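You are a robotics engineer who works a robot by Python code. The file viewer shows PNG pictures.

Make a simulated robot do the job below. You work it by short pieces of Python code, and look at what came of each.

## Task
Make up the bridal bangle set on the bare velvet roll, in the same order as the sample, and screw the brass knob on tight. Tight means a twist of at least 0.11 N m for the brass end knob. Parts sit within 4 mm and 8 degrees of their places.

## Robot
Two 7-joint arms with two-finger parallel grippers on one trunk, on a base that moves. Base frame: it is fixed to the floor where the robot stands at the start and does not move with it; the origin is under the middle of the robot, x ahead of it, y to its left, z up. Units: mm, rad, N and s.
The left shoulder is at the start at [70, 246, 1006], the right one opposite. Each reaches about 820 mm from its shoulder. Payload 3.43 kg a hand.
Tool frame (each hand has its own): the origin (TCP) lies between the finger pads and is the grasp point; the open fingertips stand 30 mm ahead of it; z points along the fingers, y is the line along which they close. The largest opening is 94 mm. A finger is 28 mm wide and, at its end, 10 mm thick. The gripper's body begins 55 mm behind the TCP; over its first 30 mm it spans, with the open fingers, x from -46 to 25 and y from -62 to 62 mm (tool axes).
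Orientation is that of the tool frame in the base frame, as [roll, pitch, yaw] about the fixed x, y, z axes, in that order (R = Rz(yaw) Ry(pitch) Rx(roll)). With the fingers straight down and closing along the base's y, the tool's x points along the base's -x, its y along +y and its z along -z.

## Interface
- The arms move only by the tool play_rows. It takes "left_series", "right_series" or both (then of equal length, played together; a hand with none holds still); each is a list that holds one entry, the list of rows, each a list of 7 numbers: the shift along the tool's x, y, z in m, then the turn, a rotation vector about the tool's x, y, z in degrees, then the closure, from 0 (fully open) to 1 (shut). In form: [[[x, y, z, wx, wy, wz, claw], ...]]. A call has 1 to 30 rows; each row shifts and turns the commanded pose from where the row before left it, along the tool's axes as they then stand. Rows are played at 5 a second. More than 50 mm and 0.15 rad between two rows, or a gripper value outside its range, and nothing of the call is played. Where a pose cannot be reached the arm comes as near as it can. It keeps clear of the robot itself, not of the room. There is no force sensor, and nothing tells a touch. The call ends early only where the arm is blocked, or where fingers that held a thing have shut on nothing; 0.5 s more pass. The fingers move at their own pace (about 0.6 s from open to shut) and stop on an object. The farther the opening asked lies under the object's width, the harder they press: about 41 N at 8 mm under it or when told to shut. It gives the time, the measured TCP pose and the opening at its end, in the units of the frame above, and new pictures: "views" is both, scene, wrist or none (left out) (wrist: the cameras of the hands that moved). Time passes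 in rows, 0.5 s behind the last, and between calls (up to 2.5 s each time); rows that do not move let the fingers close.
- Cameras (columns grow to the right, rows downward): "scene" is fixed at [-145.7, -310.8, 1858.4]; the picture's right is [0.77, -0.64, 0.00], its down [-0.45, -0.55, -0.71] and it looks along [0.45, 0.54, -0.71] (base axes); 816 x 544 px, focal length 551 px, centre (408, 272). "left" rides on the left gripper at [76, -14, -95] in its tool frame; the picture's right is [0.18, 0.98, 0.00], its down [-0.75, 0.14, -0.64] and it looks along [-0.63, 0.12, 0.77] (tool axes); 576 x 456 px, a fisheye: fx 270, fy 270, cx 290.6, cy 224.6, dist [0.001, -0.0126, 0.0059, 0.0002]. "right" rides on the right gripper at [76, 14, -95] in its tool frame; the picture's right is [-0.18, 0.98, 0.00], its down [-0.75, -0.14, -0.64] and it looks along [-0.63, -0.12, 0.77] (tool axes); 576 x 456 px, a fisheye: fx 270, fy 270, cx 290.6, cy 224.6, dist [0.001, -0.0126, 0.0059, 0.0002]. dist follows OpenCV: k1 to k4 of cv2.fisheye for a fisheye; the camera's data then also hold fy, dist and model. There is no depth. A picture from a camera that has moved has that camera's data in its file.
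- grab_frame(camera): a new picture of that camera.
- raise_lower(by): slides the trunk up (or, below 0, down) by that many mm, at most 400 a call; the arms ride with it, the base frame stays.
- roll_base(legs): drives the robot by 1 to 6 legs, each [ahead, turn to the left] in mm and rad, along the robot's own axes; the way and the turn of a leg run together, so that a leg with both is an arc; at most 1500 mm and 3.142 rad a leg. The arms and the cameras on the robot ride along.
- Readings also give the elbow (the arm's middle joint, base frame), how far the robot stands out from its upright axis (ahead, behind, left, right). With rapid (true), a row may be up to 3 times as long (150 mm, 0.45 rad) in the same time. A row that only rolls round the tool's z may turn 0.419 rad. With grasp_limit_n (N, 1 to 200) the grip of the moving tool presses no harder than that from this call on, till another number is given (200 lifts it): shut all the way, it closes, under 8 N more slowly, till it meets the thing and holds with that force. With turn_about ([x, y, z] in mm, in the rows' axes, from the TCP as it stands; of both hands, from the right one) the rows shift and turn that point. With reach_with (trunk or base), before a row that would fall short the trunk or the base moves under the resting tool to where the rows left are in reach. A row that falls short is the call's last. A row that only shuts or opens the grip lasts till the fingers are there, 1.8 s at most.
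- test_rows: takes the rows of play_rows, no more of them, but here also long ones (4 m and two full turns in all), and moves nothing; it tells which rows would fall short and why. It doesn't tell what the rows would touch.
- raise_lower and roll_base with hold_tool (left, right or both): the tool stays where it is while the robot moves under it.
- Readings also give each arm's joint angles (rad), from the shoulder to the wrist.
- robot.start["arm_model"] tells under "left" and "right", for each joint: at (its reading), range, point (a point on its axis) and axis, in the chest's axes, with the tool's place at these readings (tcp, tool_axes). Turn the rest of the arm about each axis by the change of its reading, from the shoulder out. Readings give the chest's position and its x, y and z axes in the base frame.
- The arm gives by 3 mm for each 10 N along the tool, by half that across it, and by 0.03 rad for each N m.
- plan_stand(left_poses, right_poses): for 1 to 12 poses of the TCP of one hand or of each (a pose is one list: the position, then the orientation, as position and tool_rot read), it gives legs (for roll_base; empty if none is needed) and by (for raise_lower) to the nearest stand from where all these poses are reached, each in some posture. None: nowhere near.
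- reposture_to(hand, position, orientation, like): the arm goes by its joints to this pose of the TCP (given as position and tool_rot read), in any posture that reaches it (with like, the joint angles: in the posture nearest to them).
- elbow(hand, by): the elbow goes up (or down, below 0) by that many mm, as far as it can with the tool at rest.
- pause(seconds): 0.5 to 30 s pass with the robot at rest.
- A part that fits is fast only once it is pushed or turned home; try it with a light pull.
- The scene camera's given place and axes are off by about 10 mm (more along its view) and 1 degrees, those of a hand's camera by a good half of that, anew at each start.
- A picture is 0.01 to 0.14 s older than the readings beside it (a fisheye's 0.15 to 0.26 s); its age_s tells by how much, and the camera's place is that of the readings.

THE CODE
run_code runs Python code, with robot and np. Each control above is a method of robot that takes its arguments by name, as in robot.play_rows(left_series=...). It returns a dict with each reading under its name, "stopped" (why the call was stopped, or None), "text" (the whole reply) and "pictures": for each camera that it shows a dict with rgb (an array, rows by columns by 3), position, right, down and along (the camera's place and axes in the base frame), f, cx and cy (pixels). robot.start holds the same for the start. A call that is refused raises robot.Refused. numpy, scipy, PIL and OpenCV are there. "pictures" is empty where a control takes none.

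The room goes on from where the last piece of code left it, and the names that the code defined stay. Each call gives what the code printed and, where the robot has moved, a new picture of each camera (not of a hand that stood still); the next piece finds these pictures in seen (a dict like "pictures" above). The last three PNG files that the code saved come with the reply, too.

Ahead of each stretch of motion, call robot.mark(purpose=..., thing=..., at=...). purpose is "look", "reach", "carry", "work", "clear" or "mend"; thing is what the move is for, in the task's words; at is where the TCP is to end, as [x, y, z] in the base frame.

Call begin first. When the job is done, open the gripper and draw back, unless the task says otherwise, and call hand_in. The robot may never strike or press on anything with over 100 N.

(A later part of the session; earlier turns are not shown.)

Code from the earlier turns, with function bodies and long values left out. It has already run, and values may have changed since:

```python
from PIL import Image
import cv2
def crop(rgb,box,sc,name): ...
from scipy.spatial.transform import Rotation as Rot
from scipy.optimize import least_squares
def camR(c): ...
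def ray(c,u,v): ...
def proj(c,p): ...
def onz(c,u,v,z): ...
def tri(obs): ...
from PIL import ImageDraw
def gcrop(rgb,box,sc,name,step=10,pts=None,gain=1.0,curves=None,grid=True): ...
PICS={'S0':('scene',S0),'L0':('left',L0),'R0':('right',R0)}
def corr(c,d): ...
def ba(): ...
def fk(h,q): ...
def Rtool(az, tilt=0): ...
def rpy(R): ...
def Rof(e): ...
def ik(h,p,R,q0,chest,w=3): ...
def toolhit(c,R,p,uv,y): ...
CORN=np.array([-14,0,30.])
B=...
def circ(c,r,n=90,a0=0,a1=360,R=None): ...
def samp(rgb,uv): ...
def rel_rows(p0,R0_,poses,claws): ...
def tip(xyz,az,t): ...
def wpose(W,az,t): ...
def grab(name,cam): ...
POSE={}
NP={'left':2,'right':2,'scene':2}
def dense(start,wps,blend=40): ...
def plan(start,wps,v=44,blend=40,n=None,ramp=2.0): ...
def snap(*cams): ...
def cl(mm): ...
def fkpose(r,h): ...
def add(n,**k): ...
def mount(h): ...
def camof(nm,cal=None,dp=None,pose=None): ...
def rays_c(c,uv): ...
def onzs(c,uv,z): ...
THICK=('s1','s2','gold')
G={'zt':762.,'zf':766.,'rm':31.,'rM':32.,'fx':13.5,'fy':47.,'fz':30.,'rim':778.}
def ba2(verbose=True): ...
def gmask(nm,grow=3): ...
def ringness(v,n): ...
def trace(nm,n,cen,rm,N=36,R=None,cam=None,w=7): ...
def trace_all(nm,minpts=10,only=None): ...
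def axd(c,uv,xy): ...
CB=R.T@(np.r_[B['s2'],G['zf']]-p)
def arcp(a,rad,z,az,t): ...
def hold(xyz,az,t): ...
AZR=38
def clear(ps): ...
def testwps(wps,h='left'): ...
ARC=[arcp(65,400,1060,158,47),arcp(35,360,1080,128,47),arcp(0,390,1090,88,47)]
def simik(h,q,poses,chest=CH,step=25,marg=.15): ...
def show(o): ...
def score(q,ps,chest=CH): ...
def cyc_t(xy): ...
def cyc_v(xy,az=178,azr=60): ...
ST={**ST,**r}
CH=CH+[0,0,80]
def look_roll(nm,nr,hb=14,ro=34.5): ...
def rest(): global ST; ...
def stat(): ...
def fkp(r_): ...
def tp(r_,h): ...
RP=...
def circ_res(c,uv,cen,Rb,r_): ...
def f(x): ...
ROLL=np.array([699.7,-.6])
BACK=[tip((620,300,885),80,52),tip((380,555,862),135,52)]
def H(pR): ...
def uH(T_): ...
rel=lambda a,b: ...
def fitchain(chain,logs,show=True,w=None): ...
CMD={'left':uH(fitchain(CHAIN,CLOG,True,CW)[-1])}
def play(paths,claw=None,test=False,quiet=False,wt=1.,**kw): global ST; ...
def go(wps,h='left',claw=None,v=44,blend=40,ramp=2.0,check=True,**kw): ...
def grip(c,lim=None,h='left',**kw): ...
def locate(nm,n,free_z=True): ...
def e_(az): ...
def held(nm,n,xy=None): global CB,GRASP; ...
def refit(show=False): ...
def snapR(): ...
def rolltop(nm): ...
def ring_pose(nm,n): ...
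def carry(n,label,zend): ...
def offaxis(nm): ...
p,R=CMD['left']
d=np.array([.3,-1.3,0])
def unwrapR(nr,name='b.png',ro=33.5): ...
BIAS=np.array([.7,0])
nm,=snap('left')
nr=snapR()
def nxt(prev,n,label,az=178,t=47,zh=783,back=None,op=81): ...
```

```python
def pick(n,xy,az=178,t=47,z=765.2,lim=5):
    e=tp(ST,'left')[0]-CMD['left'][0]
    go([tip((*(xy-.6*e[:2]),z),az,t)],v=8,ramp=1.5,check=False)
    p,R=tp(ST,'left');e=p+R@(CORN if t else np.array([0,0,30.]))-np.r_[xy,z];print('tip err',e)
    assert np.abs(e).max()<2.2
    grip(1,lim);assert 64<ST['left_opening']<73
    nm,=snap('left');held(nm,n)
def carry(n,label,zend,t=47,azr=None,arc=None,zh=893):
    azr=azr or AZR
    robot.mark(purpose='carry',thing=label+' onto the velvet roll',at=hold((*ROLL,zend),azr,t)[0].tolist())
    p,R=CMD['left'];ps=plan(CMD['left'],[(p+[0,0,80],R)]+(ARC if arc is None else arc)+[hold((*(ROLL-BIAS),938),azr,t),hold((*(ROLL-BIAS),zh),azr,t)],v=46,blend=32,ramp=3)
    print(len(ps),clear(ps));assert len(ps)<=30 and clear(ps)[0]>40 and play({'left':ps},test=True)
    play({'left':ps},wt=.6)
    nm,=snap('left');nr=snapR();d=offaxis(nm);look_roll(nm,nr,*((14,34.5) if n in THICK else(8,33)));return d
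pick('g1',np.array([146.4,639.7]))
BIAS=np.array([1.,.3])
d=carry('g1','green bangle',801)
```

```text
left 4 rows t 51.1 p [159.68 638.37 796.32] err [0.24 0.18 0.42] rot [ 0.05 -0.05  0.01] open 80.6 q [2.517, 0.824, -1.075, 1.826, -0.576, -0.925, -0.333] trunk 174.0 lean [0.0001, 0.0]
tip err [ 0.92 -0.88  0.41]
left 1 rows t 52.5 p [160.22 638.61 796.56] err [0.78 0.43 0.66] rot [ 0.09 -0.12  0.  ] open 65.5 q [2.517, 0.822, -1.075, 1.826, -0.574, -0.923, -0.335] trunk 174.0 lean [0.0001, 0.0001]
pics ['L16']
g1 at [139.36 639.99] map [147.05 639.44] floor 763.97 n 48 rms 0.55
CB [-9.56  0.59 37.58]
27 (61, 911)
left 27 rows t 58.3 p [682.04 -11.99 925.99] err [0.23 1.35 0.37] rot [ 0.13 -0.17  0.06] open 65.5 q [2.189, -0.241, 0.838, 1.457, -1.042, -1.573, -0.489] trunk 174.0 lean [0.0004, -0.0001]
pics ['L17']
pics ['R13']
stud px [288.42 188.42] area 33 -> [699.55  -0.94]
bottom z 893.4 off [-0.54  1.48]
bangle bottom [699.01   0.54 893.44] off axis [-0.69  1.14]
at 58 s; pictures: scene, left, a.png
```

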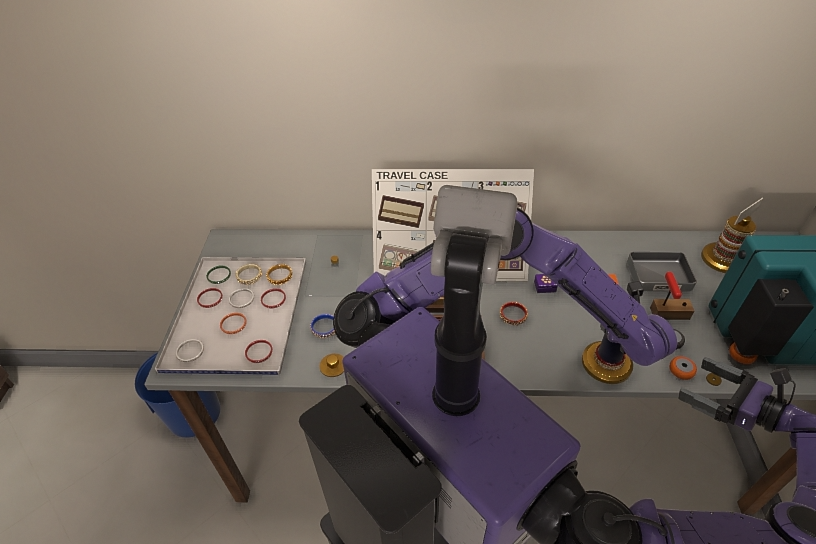

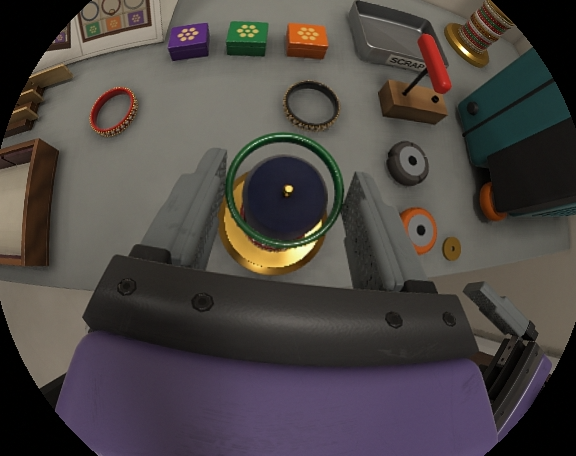

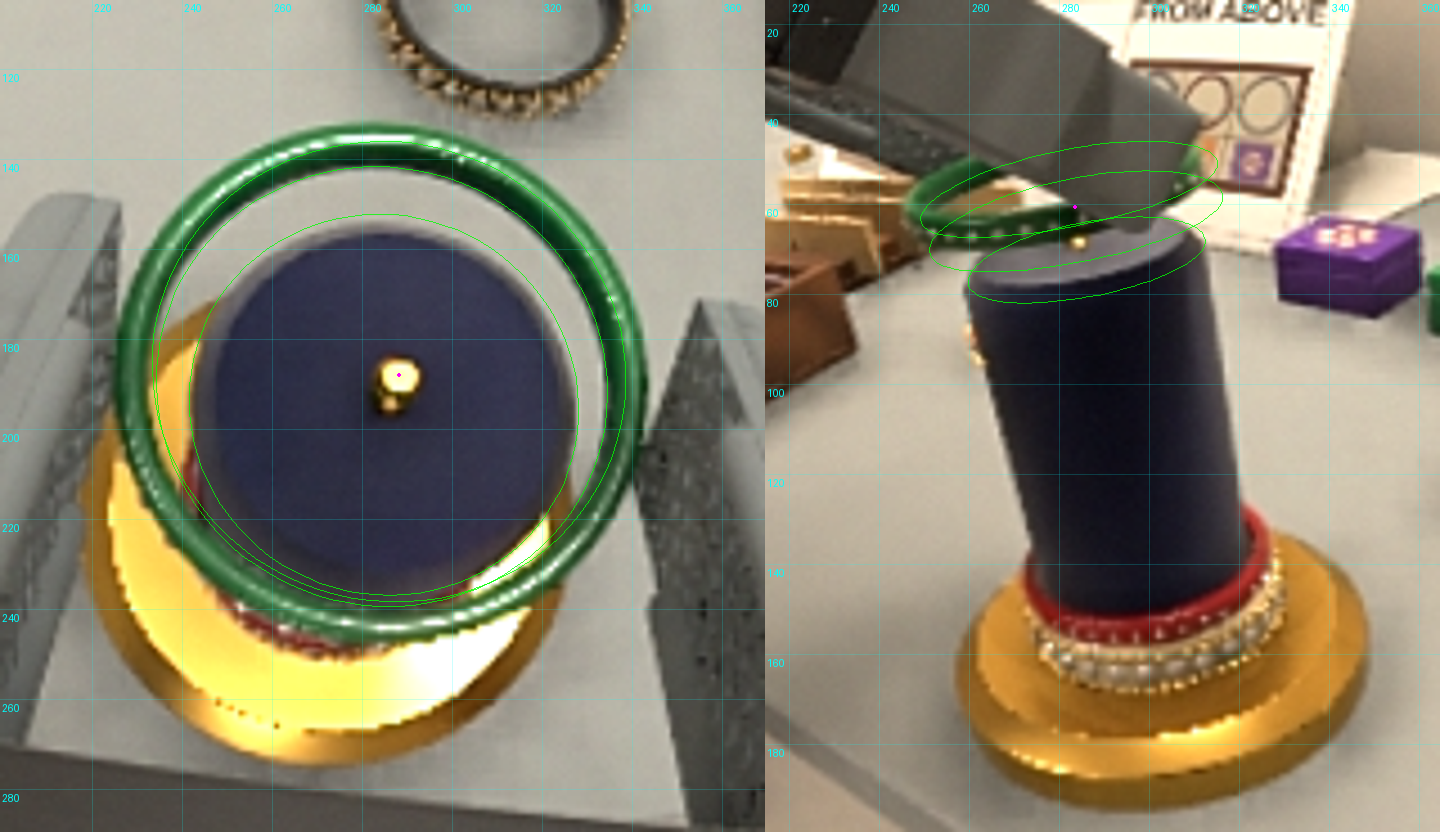

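```python
def torus_mask(c,cen,Rb,box,ss=4,rm=31.05,a=1.85,b=3.7,pw=1.):
    m=np.zeros(((box[3]-box[1])*ss,(box[2]-box[0])*ss),np.uint8);th=np.radians(np.arange(0,361,6));ph=np.radians(np.arange(0,360,30)+15*(pw!=1))
    sg=lambda v:np.sign(v)*np.abs(v)**pw
    r_=rm+a*sg(np.cos(ph));q=np.stack([np.outer(np.cos(th),r_),np.outer(np.sin(th),r_),np.outer(1+0*th,b*sg(np.sin(ph)))],-1)
    uv=proj(c,q.reshape(-1,3)@Rb.T+cen).reshape(len(th),-1,2);uv=np.round(((uv-box[:2]+.5)*ss-.5)*16).astype(np.int32)
    for i in range(len(th)-1):cv2.fillConvexPoly(m,cv2.convexHull(uv[i:i+2].reshape(-1,2)),255,cv2.LINE_8,4)
    return m
def show_torus(nm,nr,cen,Rb,**kw):
    ims=[]
    for k,box,sc in((nm,(210,115,360,275),5),(nr,None,8)):
        c=camof(k,dp=np.zeros(6))
        if box is None:u,v=proj(c,cen)[0].astype(int);box=(u-45,v-50,u+45,v+50)
        box=tuple(int(b) for b in box)
        im=np.array(gcrop(c['rgb'],box,sc,'a.png',gain=1.7,step=10));m=torus_mask(c,cen,Rb,np.array(box),ss=sc,**kw)
        cs_,_=cv2.findContours(m,cv2.RETR_LIST,cv2.CHAIN_APPROX_NONE);cv2.drawContours(im,cs_,-1,(255,0,255),1);ims.append(im)
    Image.fromarray(np.hstack(ims)).save('a.png')
def colour(v,n):
    v=v.astype(float);s_=v.sum(-1)+40
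    if n[0]=='r':return np.clip((v[...,0]-2*v[...,1])/s_*6+.3,0,1)
    return np.clip((v[...,1]-np.maximum(v[...,0],v[...,2]))/s_*14+.2,0,1)
def fit_held(nm,nr,n):
    cL=camof(nm,dp=np.zeros(6));cR=camof(nr);p,R=POSE[nm];x=np.r_[p+R@CB+[0,0,4],0,0]
    for it in range(3):
        Rb=Rot.from_rotvec([x[3],x[4],0]).as_matrix();PL=[];PR=[]
        U=np.stack([proj(cL,circ(x[:3],r_,72,0,355,Rb)) for r_ in np.linspace(26,36,41)],1)
        for uv in U:
            w=colour(samp(cL['rgb'],uv),n);k=np.where(w>.5)[0]
            if len(k)>7 and k[0]>0 and k[-1]<40 and k[-1]-k[0]<24:PL.append((uv[k[0]]+uv[k[-1]])/2)
        azt=np.degrees(np.arctan2(R[1,0],R[0,0]))
        for a in np.r_[np.arange(100,131,6),np.arange(175,240,6)]+azt:
            q=circ(x[:3],31.05,1,a,a,Rb)[0];uv=proj(cR,q+np.outer(np.linspace(-8,8,49),[0,0,1]));w=colour(samp(cR['rgb'],uv),n);k=np.where(w>.45)[0]
            if len(k)>10 and (it==0 or(k[0]>0 and k[-1]<48 and k[-1]-k[0]>17)):PR.append((uv[k[0]]+uv[k[-1]])/2)
        def f(x):
            Rb=Rot.from_rotvec([x[3],x[4],0]).as_matrix();return np.r_[circ_res(cL,PL,x[:3],Rb,31.05),circ_res(cR,PR,x[:3],Rb,31.05)]
        o=least_squares(f,x,x_scale=[1,1,1,.03,.03],loss='soft_l1',f_scale=.5);x=o.x
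    Rb=Rot.from_rotvec([x[3],x[4],0]).as_matrix();print('mid',x[:3],'tilt',np.degrees(x[3:]),'about tool y',np.degrees(np.r_[x[3:],0]@R[:,1]).round(1),len(PL),len(PR),o.fun.std().round(2),'tool',R.T@(x[:3]-p))
    show_torus(nm,nr,x[:3],Rb);return x[:3],Rb
mid,Rb=fit_held('L17','R13','g1')
gcrop(PICS['L16'][1]['rgb'],(170,100,400,300),5,'b.png',gain=1.4)
```

```text
mid [697.31   0.17 901.4 ] tilt [-0.22  4.17] about tool y -3.4 44 9 0.32 tool [-4.78 -0.16 31.03]
at 58 s; pictures: a.png, b.png
```

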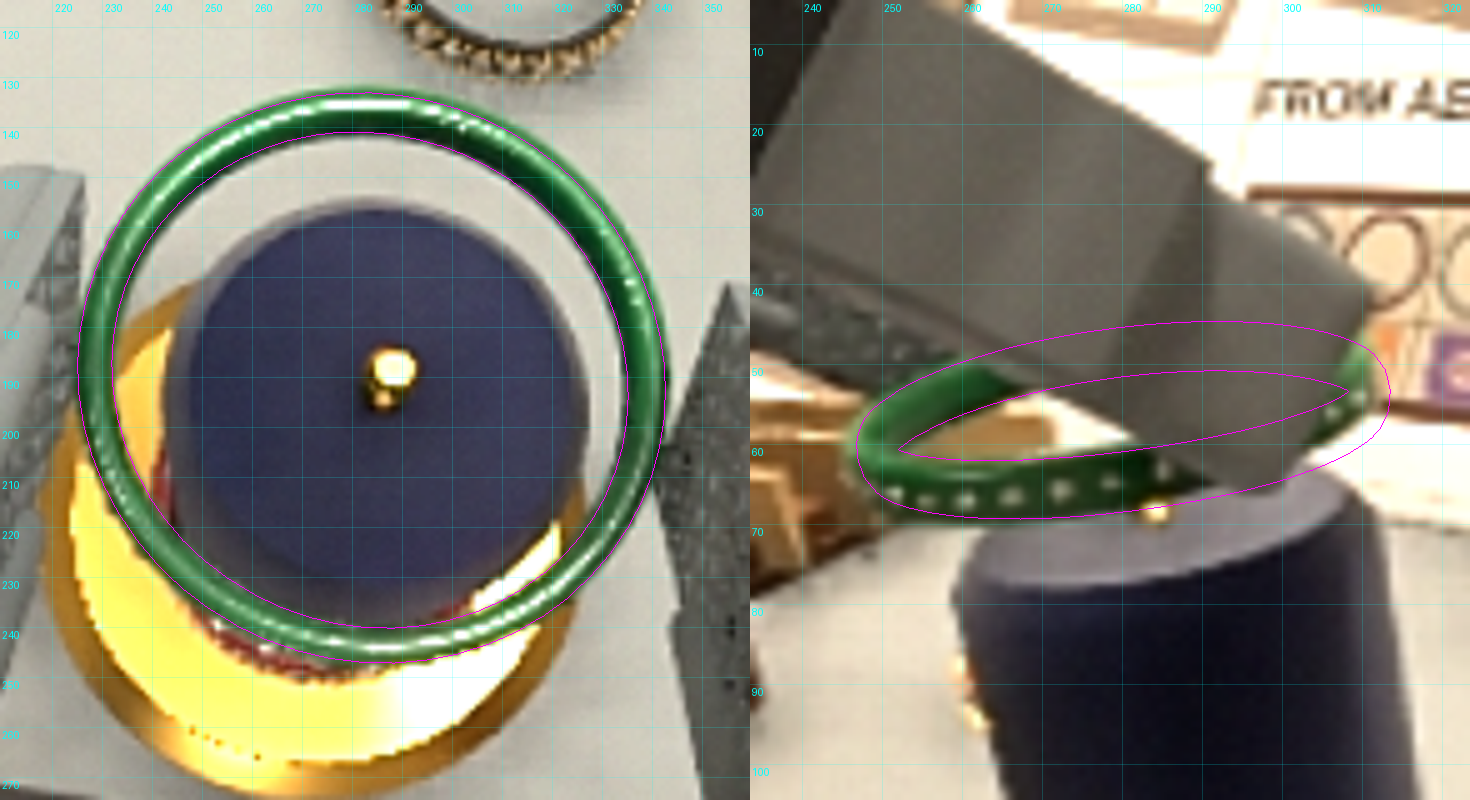

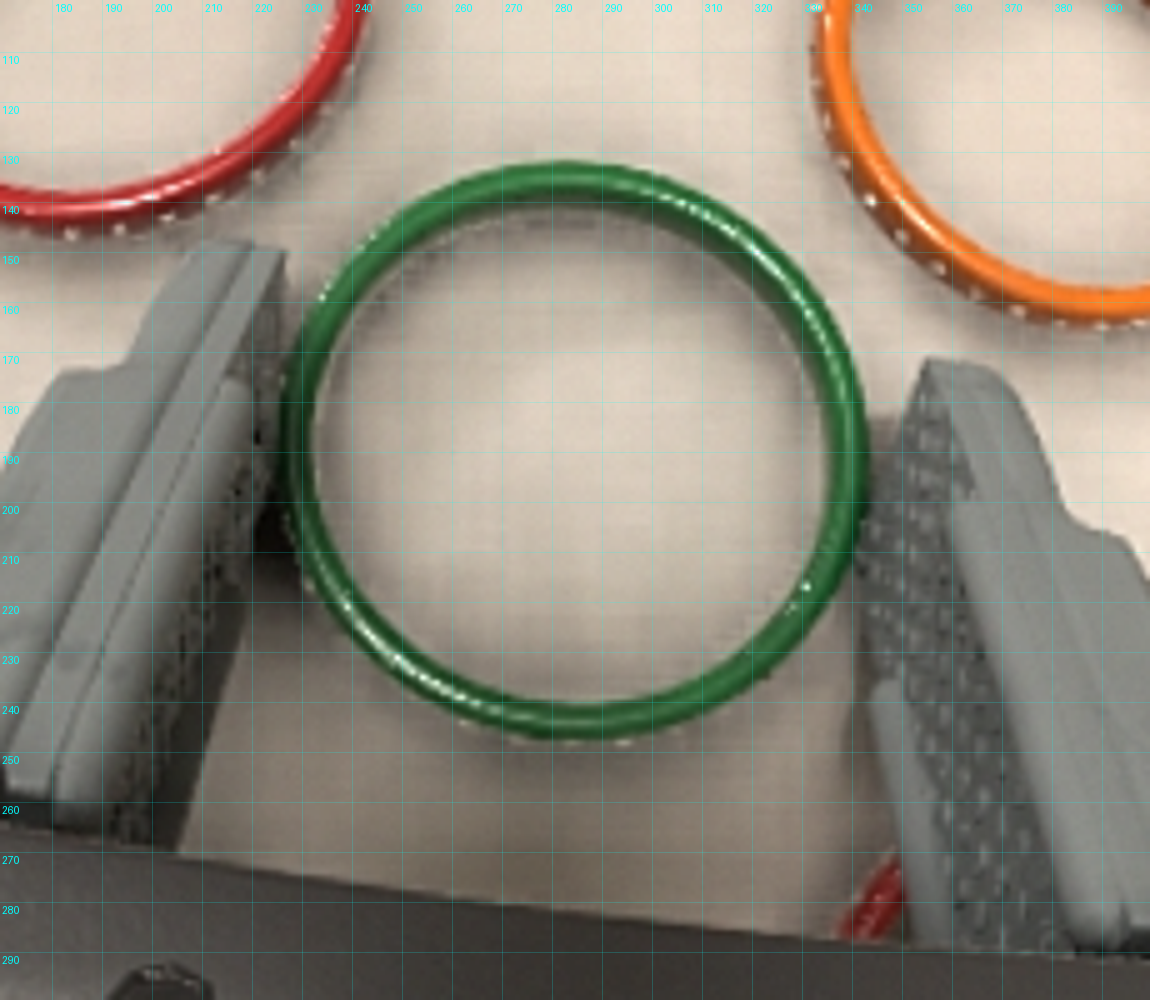

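```python
p,R=POSE['L17'];mid2=mid+[.3,0,-.7];MID=R.T@(mid2-p);CB=MID-Rtool(AZR,50).T@[0,0,4];GRASP=(None,Rtool(AZR,50));print(CB,Rtool(AZR,50)@(CORN-CB))
ROLL=np.array([699.7,-.7])
go([hold((*(ROLL-BIAS),895),AZR,50),hold((*(ROLL-BIAS),872),AZR,50)],v=7,blend=1,ramp=2,check=False)
nm,=snap('left');nr=snapR();offaxis(nm);mid,Rb=fit_held(nm,nr,'g1')
```

```text
[-8.2   0.03 34.25] [-5.52 -4.28 -1.72]
left 8 rows t 60.3 p [682.8  -14.4  899.13] err [ 0.64 -0.52 -1.17] rot [ 0.23 -0.07  0.01] open 65.5 q [2.059, -0.234, 0.873, 1.433, -1.157, -1.684, -0.384] trunk 174.0 lean [0.0004, 0.0001]
pics ['L18']
pics ['R14']
stud px [290.5  172.87] area 46 -> [699.48  -0.88]
bottom z 870.9 off [-0.11 -0.52]
mid [699.17  -1.49 876.32] tilt [ 3.58 -3.09] about tool y 4.6 72 10 0.32 tool [-4.17 -0.04 30.62]
at 60 s; pictures: scene, left, a.png
```

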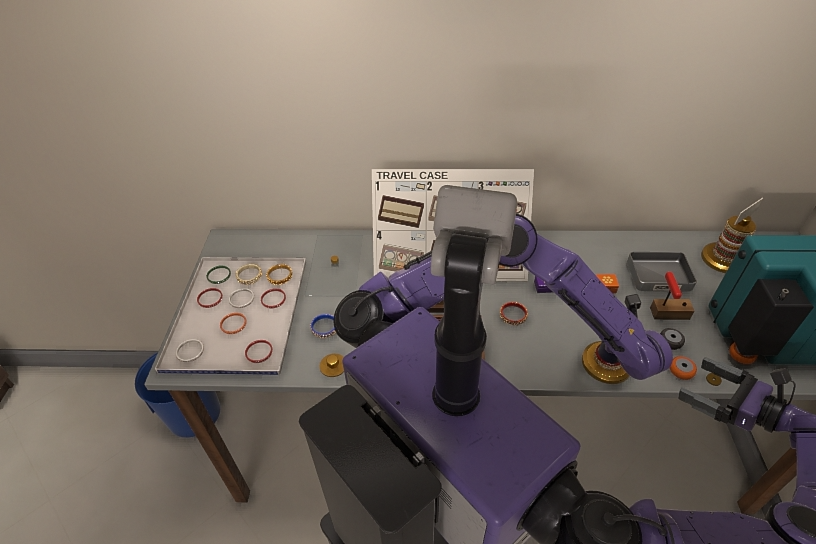

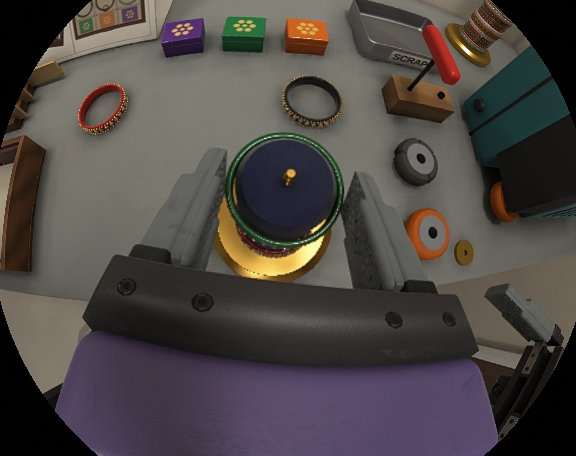

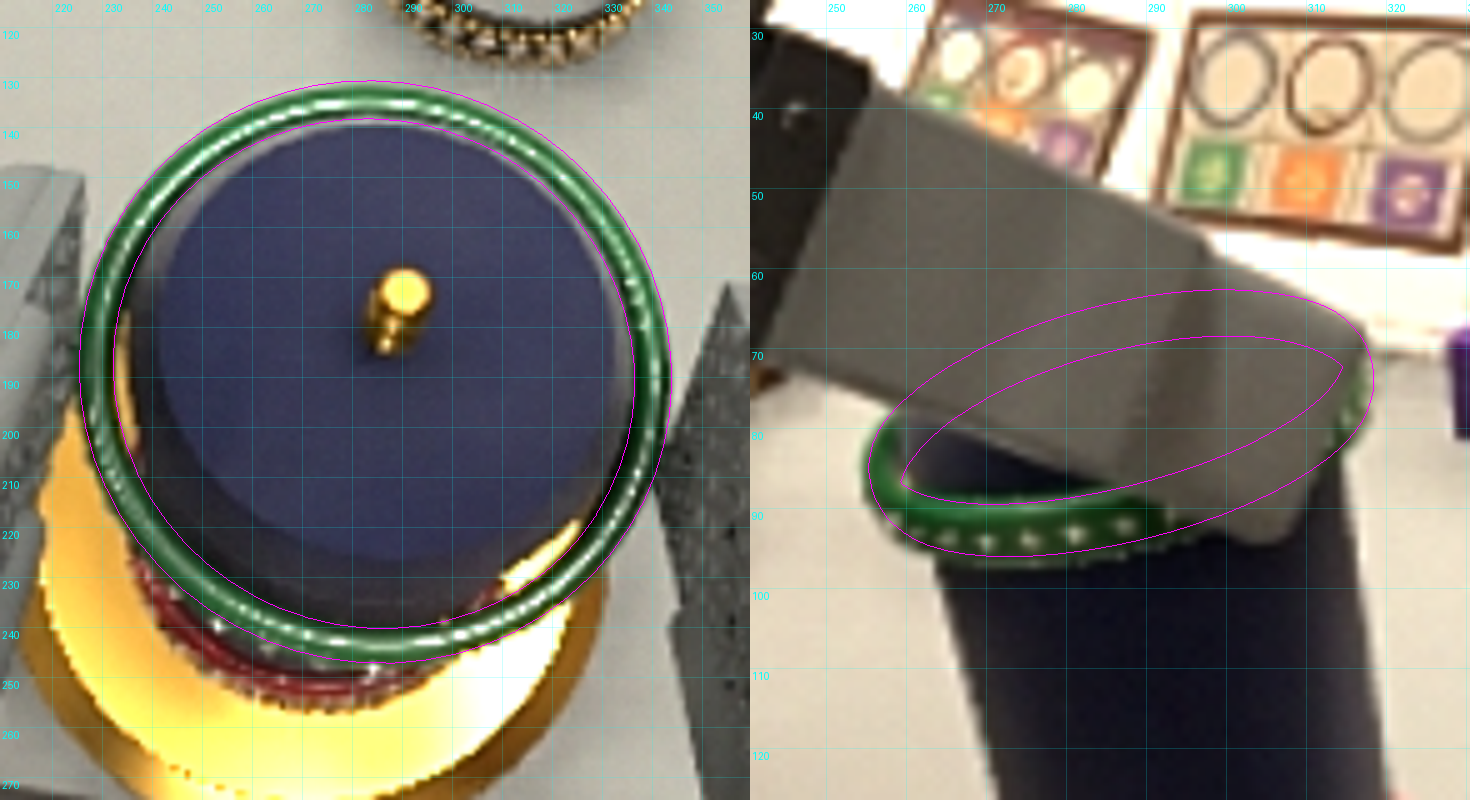

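```python
go([hold((*(ROLL-BIAS+[-.3,.2]),803),AZR,50)],v=12,ramp=2.5,check=False)
nm,=snap('left');nr=snapR();look_roll(nm,nr,8,33)
# upright loop for the next ones, tested only
def cycv(n,az=178,azr=60):
    return [tip((*B[n],838),az,0),tip((*B[n],766),az,0),tip((*B[n],846),az,0),tip((440,480,895),(az+azr)/2,0),tip((*ROLL,938),azr,0),tip((*ROLL,813),azr,0),tip((*ROLL,928),azr,0)]
p,R=CMD['left']
for azr in (60,90):
  for bk in (BACK,[tip((600,300,885),80,45),tip((370,520,862),135,30)]):
    w_=[(p+[0,0,125],R)]+bk+cycv('r4',178,azr)+[tip((450,470,870),125,0)]+cycv('w2',178,azr)[:2];testwps(w_)
    pb=plan(CMD['left'],w_[:5]);print(clear(pb));show(simik('left',ST['left_joint angles'],w_,CH)[3:])
```

```text
left 9 rows t 62.4 p [681.08 -14.39 831.32] err [-0.78 -0.7   0.02] rot [ 0.26 -0.23  0.1 ] open 65.6 q [1.88, -0.265, 0.827, 1.365, -1.283, -1.674, -0.312] trunk 174.0 lean [0.0001, -0.0001]
pics ['L19']
pics ['R15']
bangle bottom [697.71  -1.34 803.15] off axis [-1.99 -0.64]
every row is in reach
(61, 845)
[ 2.9   0.56 -1.9   2.16  0.9  -0.75 -2.31] 3.5 [ 248.  424. 1312.]
[ 2.91  0.78 -1.84  2.11  1.11 -0.6  -2.55] 1.4 [ 238.  470. 1268.]
[ 2.79  0.57 -1.89  2.16  1.04 -0.84 -2.37] 0.8 [ 272.  426. 1305.]
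[ 2.6  -0.14 -0.93  2.21  0.98 -0.96 -2.17] 1.2 [ 367.  229. 1326.]
[ 2.36 -0.35  0.31  1.13  0.42 -1.39 -1.25] 2.4 [ 411.  139. 1258.]
[ 2.12 -0.35  0.31  1.14  0.2  -1.11 -1.28] 0.5 [ 446.  139. 1204.]
[ 2.33 -0.29  0.38  1.14  0.29 -1.37 -1.2 ] 0.5 [ 420.  152. 1255.]
[ 2.9   0.23 -0.7   2.22  0.15 -0.69 -1.49] 1.3 [ 290.  331. 1351.]
[ 2.92  1.1  -2.27  1.44  1.32 -1.28 -2.28] 3.4 [ 209.  514. 1198.]
[ 2.92  1.26 -2.22  1.39  1.39 -1.17 -2.35] 0.7 [ 200.  529. 1156.]
every row is in reach
(88, 842)
[ 2.91  0.56 -1.9   2.16  0.9  -0.74 -2.31] 2.7 [ 247.  423. 1313.]
[ 2.91  0.78 -1.84  2.11  1.11 -0.6  -2.55] 1.5 [ 237.  470. 1268.]
[ 2.79  0.57 -1.89  2.16  1.04 -0.84 -2.37] 0.8 [ 272.  425. 1305.]
[ 2.6  -0.14 -0.93  2.21  0.97 -0.96 -2.17] 1.2 [ 367.  229. 1326.]
[ 2.36 -0.35  0.31  1.13  0.42 -1.39 -1.25] 2.4 [ 411.  139. 1258.]
[ 2.12 -0.35  0.31  1.14  0.2  -1.11 -1.28] 0.5 [ 446.  139. 1204.]
[ 2.33 -0.29  0.38  1.14  0.29 -1.37 -1.2 ] 0.5 [ 420.  152. 1255.]
[ 2.9   0.23 -0.7   2.22  0.15 -0.69 -1.49] 1.3 [ 290.  331. 1351.]
[ 2.92  1.1  -2.27  1.44  1.32 -1.28 -2.28] 3.4 [ 209.  514. 1198.]
[ 2.92  1.26 -2.22  1.39  1.39 -1.17 -2.35] 0.7 [ 200.  529. 1156.]
every row is in reach
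(61, 845)
[ 2.9   0.56 -1.9   2.16  0.9  -0.75 -2.31] 3.5 [ 248.  424. 1312.]
[ 2.91  0.78 -1.84  2.11  1.11 -0.6  -2.55] 1.4 [ 238.  470. 1268.]
[ 2.79  0.57 -1.89  2.16  1.04 -0.84 -2.37] 0.8 [ 272.  426. 1305.]
[ 2.57 -0.17 -0.95  2.21  1.03 -0.99 -1.94] 1.3 [ 374.  222. 1320.]
[ 2.36 -0.35  0.3   1.13  0.42 -1.39 -0.73] 2.4 [ 411.  139. 1259.]
[ 2.12 -0.35  0.31  1.14  0.2  -1.11 -0.76] 0.5 [ 446.  139. 1204.]
[ 2.33 -0.29  0.38  1.14  0.29 -1.37 -0.68] 0.5 [ 420.  152. 1255.]
[ 2.91  0.24 -0.7   2.22  0.12 -0.69 -1.47] 1.2 [ 288.  334. 1350.]
[ 2.92  1.1  -2.27  1.44  1.32 -1.28 -2.28] 3.4 [ 209.  514. 1198.]
[ 2.92  1.26 -2.22  1.39  1.39 -1.17 -2.35] 0.7 [ 200.  529. 1156.]
every row is in reach
(88, 842)
[ 2.91  0.56 -1.9   2.16  0.9  -0.74 -2.31] 2.7 [ 247.  423. 1313.]
[ 2.91  0.78 -1.84  2.11  1.11 -0.6  -2.55] 1.5 [ 237.  470. 1268.]
[ 2.79  0.57 -1.89  2.16  1.04 -0.84 -2.37] 0.8 [ 272.  425. 1305.]
[ 2.57 -0.16 -0.95  2.21  1.03 -0.99 -1.94] 1.3 [ 374.  222. 1320.]
[ 2.36 -0.35  0.3   1.13  0.42 -1.39 -0.73] 2.4 [ 411.  139. 1259.]
[ 2.12 -0.35  0.31  1.14  0.2  -1.11 -0.76] 0.5 [ 446.  139. 1204.]
[ 2.33 -0.29  0.38  1.14  0.29 -1.37 -0.68] 0.5 [ 420.  152. 1255.]
[ 2.91  0.24 -0.7   2.22  0.12 -0.69 -1.47] 1.2 [ 288.  334. 1350.]
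[ 2.92  1.1  -2.27  1.44  1.32 -1.28 -2.28] 3.4 [ 209.  514. 1198.]
[ 2.92  1.26 -2.22  1.39  1.39 -1.17 -2.35] 0.7 [ 200.  529. 1156.]
at 62 s; pictures: scene, left, a.png
```

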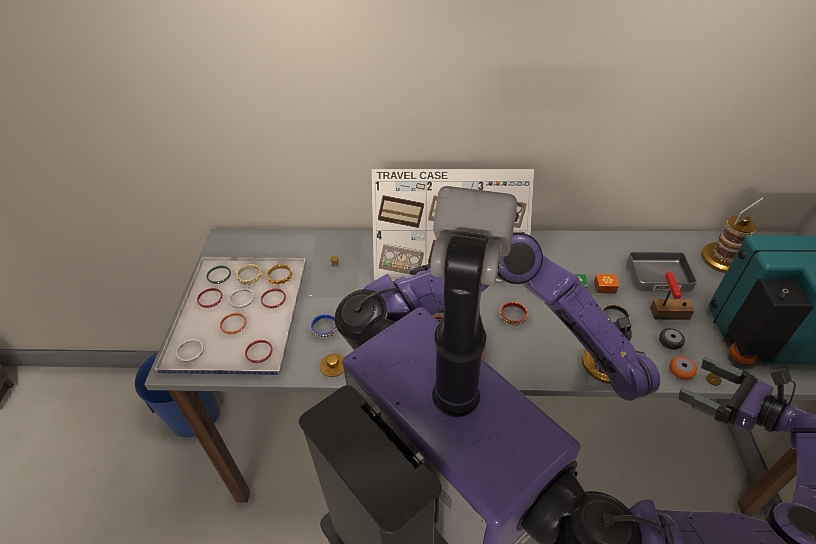

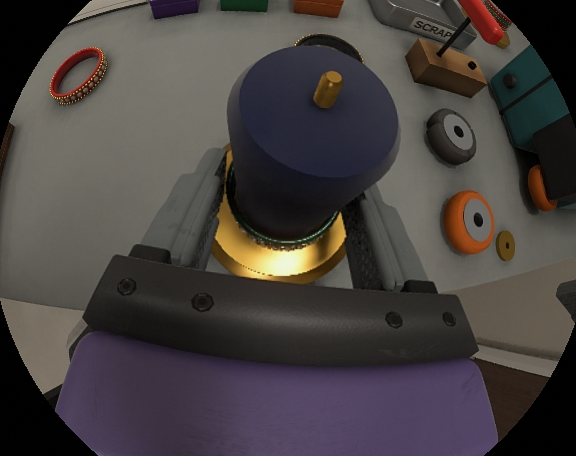

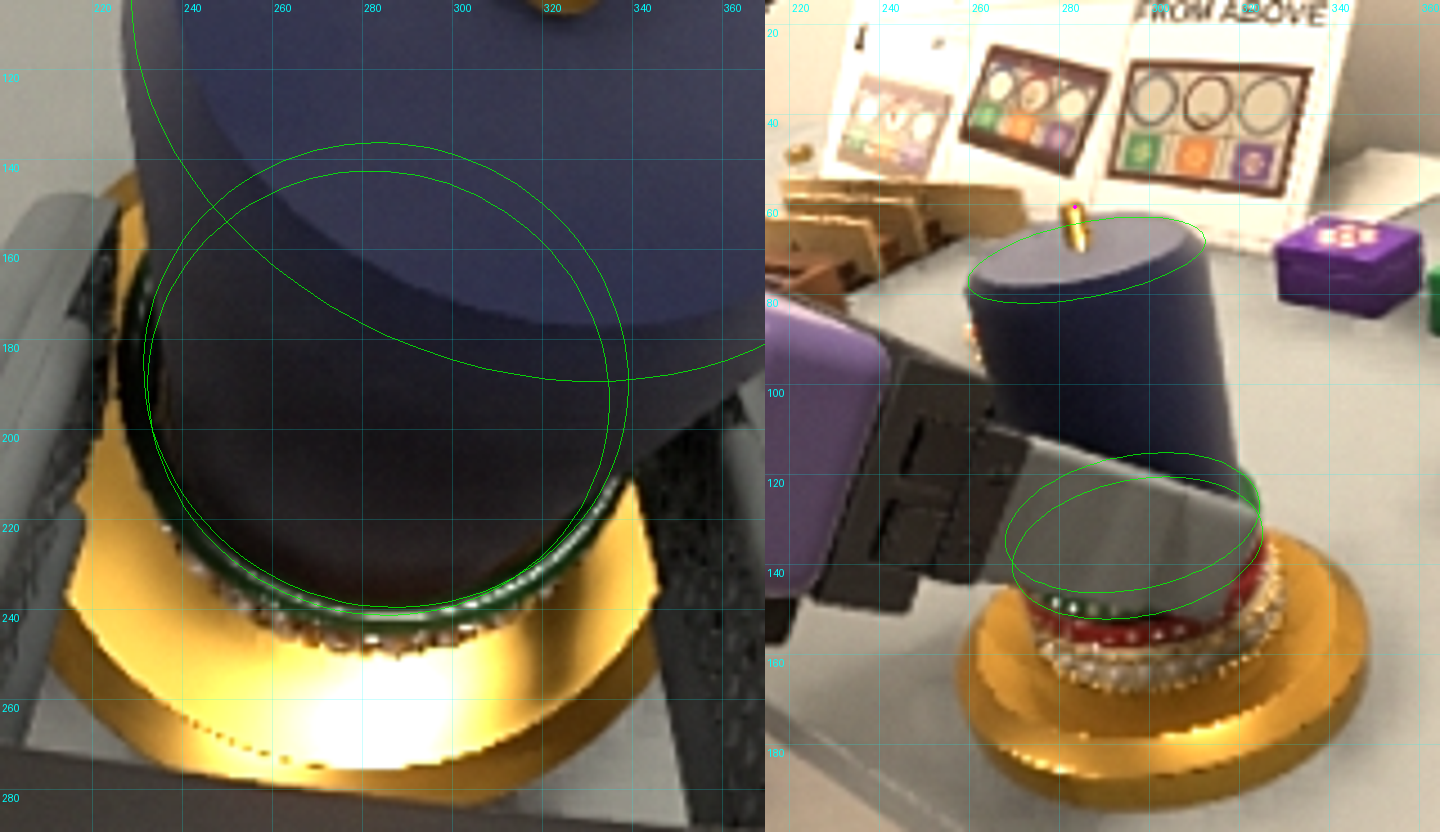

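```python
xy=nxt('green bangle','r4','red bangle',az=183,t=0,zh=783,back=[tip((600,300,885),80,45),tip((370,520,865),135,30)],op=81)
```

```text
27 (90, 845)
left 1 rows t 63.0 p [680.94 -14.52 831.12] err [-0.92 -0.83 -0.17] rot [-0.09  0.18  0.05] open 80.6 q [1.88, -0.26, 0.831, 1.367, -1.283, -1.669, -0.318] trunk 174.0 lean [0.0002, -0.0001]
left 27 rows t 69.1 p [ 90.15 575.69 813.6 ] err [1.59 1.17 0.6 ] rot [ 0.19 -0.05 -0.45] open 80.6 q [2.96, 0.712, -1.866, 2.126, 0.979, -0.597, -2.368] trunk 174.0 lean [0.0, 0.0002]
pics ['L20']
pics ['R16']
r4 at [ 88.16 575.34] map [ 88.55 574.52] floor 764.04 n 72 rms 0.58
r4 at [ 88.23 575.36] map [ 88.55 574.52] floor 763.9 n 72 rms 0.58
at 69 s; pictures: scene, left, b.png
```

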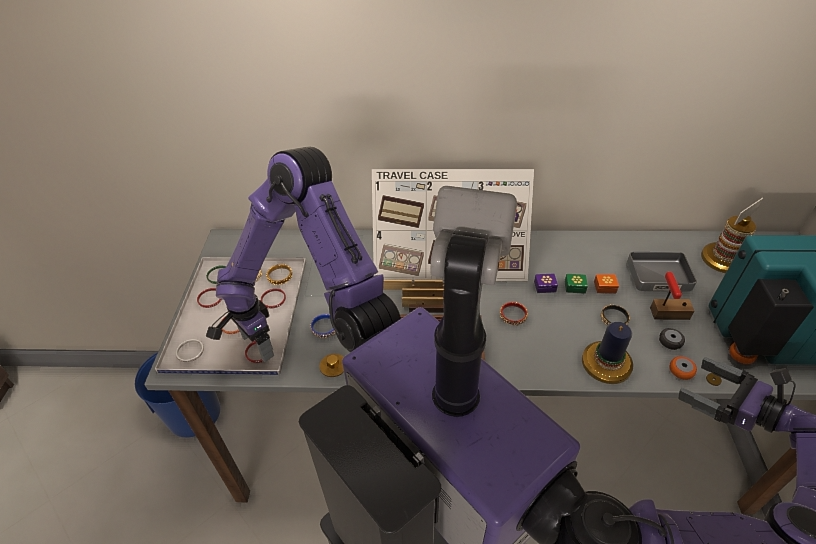

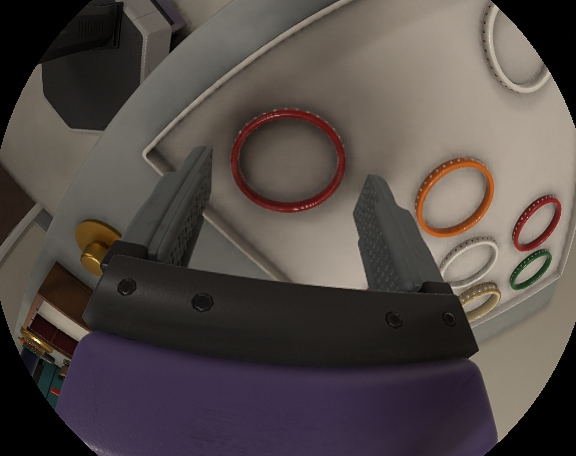

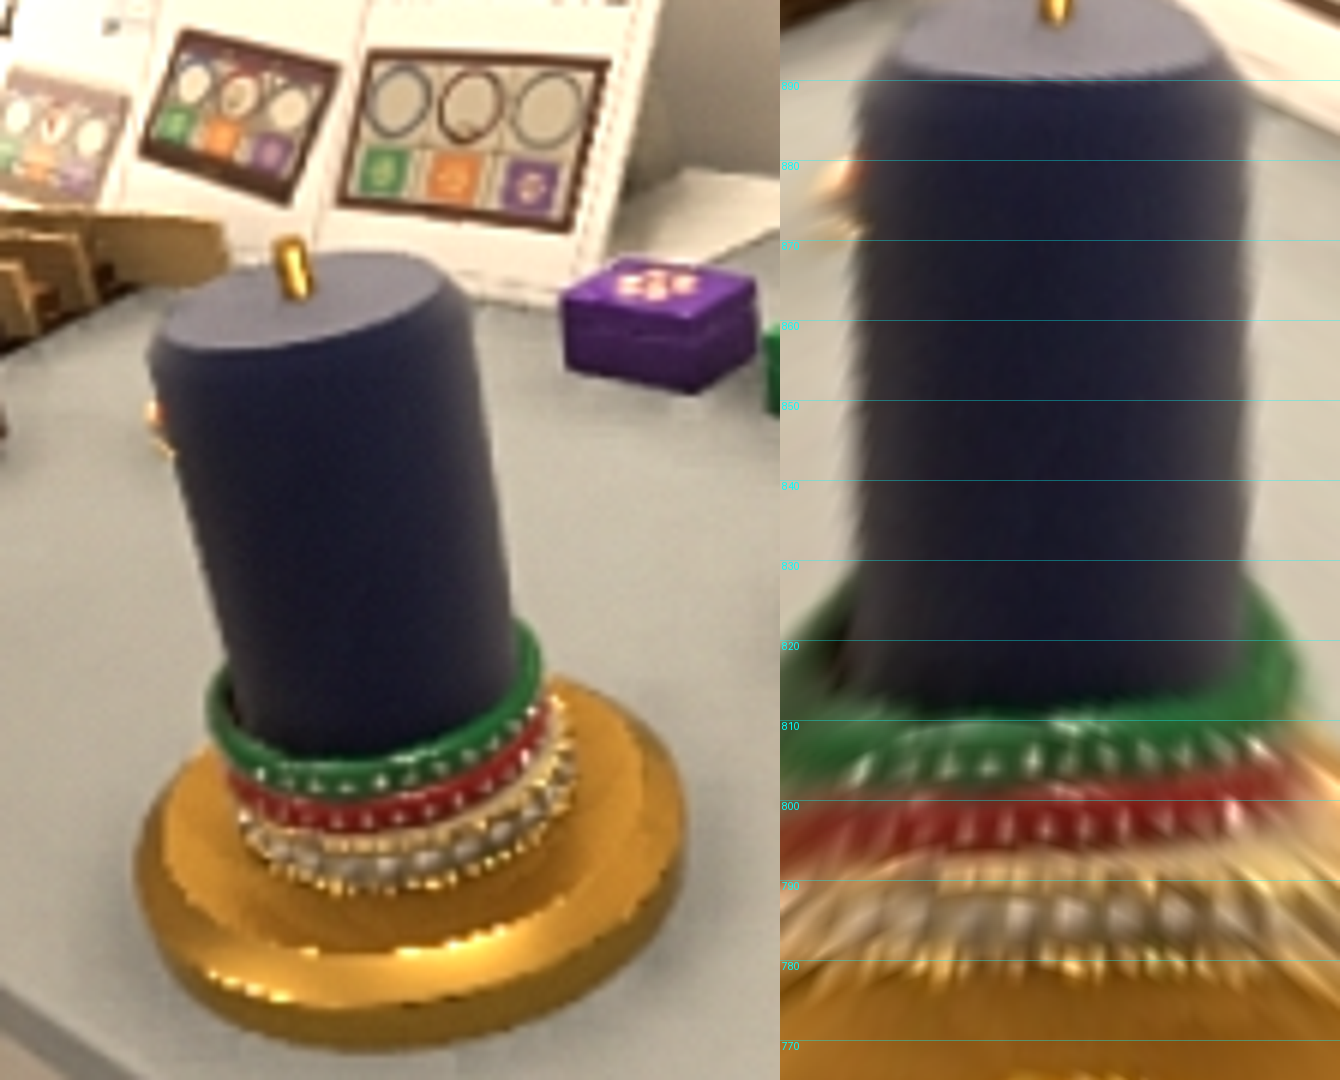

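```python
pick('r4',np.array([88.3,575.2]),az=183,t=0,z=765.2)
AZV=75;BIAS=np.array([.4,.1])
ARCV=[tip((440,480,895),130,0)]
assert np.abs(CB[:2]).max()<3
d=carry('r4','red bangle',812,t=0,azr=AZV,arc=ARCV)
nm,nr='L%d'%(NP['left']-1),'R%d'%(NP['right']-1)
import shutil;shutil.copy('a.png','b.png')
mid,Rb=fit_held(nm,nr,'r4')
```

```text
left 4 rows t 70.2 p [ 88.58 575.81 796.79] err [1.23 1.32 1.59] rot [ 0.14 -0.11 -0.36] open 80.6 q [2.897, 0.782, -1.834, 2.108, 1.127, -0.609, -2.475] trunk 174.0 lean [0.0002, 0.0002]
tip err [0.33 0.69 1.59]
left 1 rows t 71.5 p [ 88.68 575.89 796.29] err [1.34 1.39 1.09] rot [ 0.1  -0.08  0.11] open 65.9 q [2.896, 0.784, -1.833, 2.107, 1.129, -0.609, -2.466] trunk 174.0 lean [0.0001, 0.0001]
pics ['L21']
r4 at [ 88.42 576.17] map [ 88.55 574.52] floor 763.93 n 48 rms 0.58
CB [ 0.29  0.24 32.4 ]
26 (92, 848)
left 26 rows t 77.3 p [699.75  -1.7  925.6 ] err [ 0.76 -0.68  0.21] rot [ 0.12 -0.01 -0.03] open 65.9 q [2.238, -0.222, 0.492, 1.15, 0.08, -1.311, -0.859] trunk 174.0 lean [0.0002, -0.0003]
pics ['L22']
pics ['R17']
stud px [288.98 173.77] area 52 -> [700.98   2.62]
bottom z 893.2 off [-0.92 -4.03]
bangle bottom [700.07  -1.41 893.21] off axis [ 0.37 -0.71]
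mid [700.11  -0.39 899.98] tilt [ 3.89 -0.07] about tool y 3.8 44 14 0.24 tool [ 1.3   0.02 25.63]
at 77 s; pictures: scene, left, b.png, a.png
```

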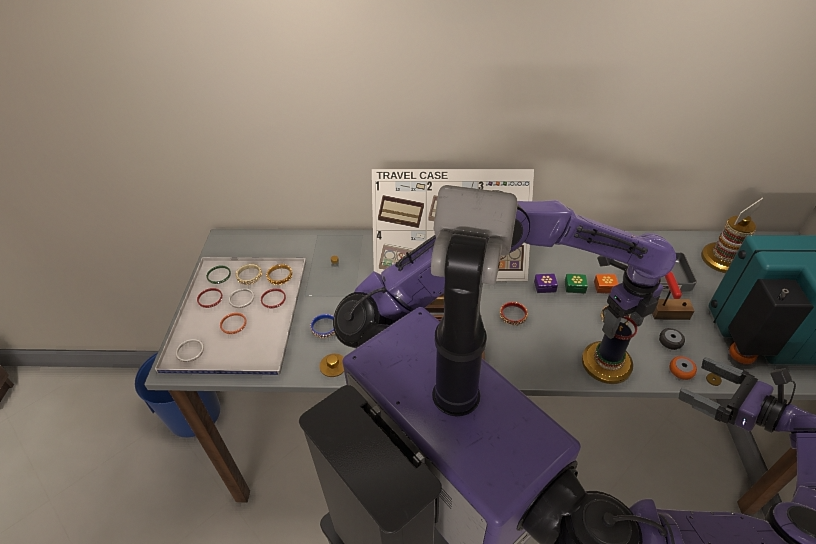

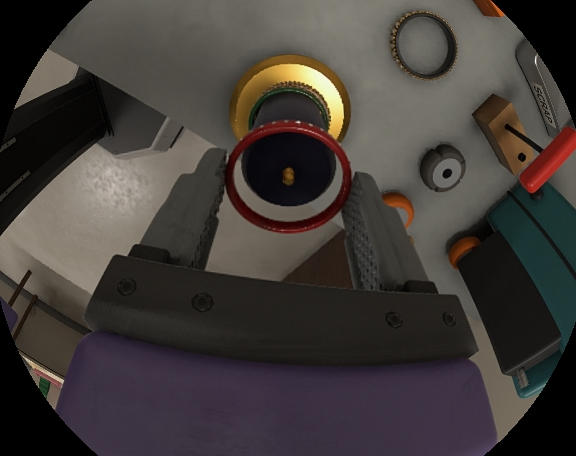

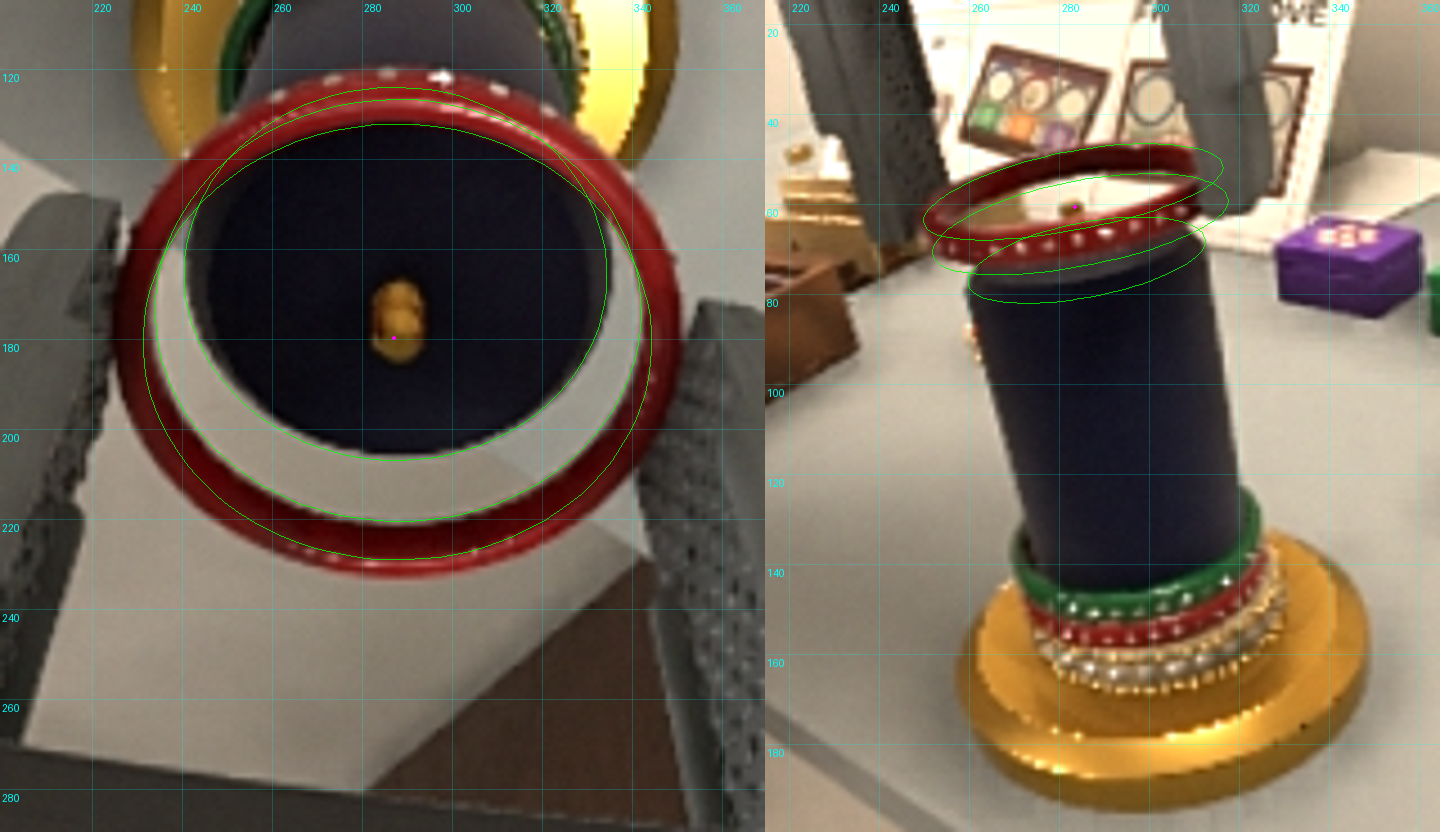

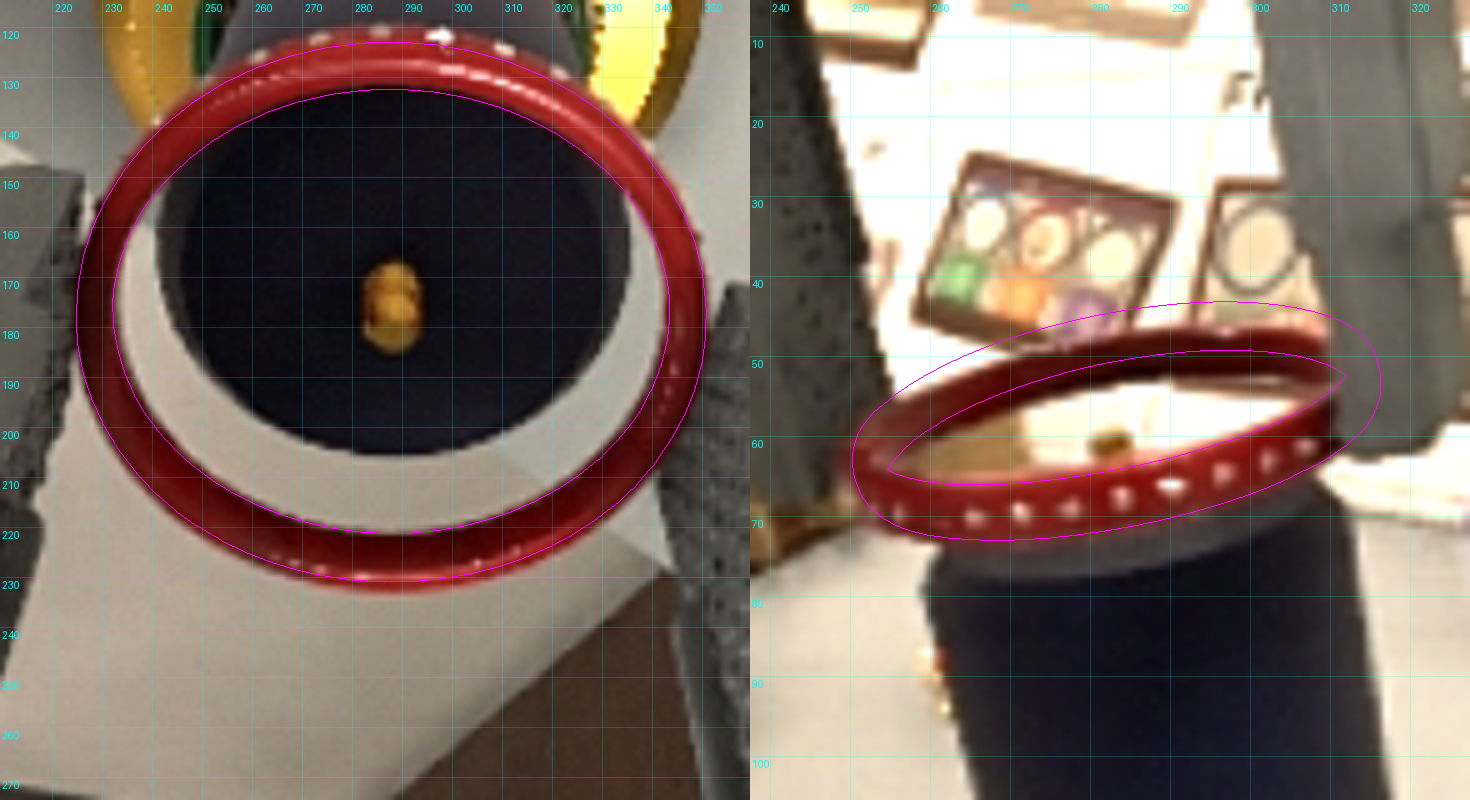

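```python
G['zf']=765.0
def lower(z,d=(0,0),v=12,hb=8,ro=33):
    p,R=CMD['left'];z0=(p+R@CB)[2];d=np.r_[d,0]
    go([(p+d+[0,0,-2],R),(p+d+[0,0,z-z0],R)],v=v,blend=1,ramp=3,check=False)
    nm,=snap('left');nr=snapR();look_roll(nm,nr,hb,ro)
lower(811.5,(0,-.3))
```

```text
left 10 rows t 79.6 p [698.46  -0.98 845.73] err [-0.53  0.35  1.83] rot [ 0.08  0.05 -0.03] open 65.9 q [2.079, -0.227, 0.482, 1.147, -0.066, -1.152, -0.867] trunk 174.0 lean [0.0002, -0.0002]
pics ['L23']
pics ['R18']
bangle bottom [698.74  -0.71 813.33] off axis [-0.96 -0.01]
at 80 s; pictures: scene, left, a.png
```

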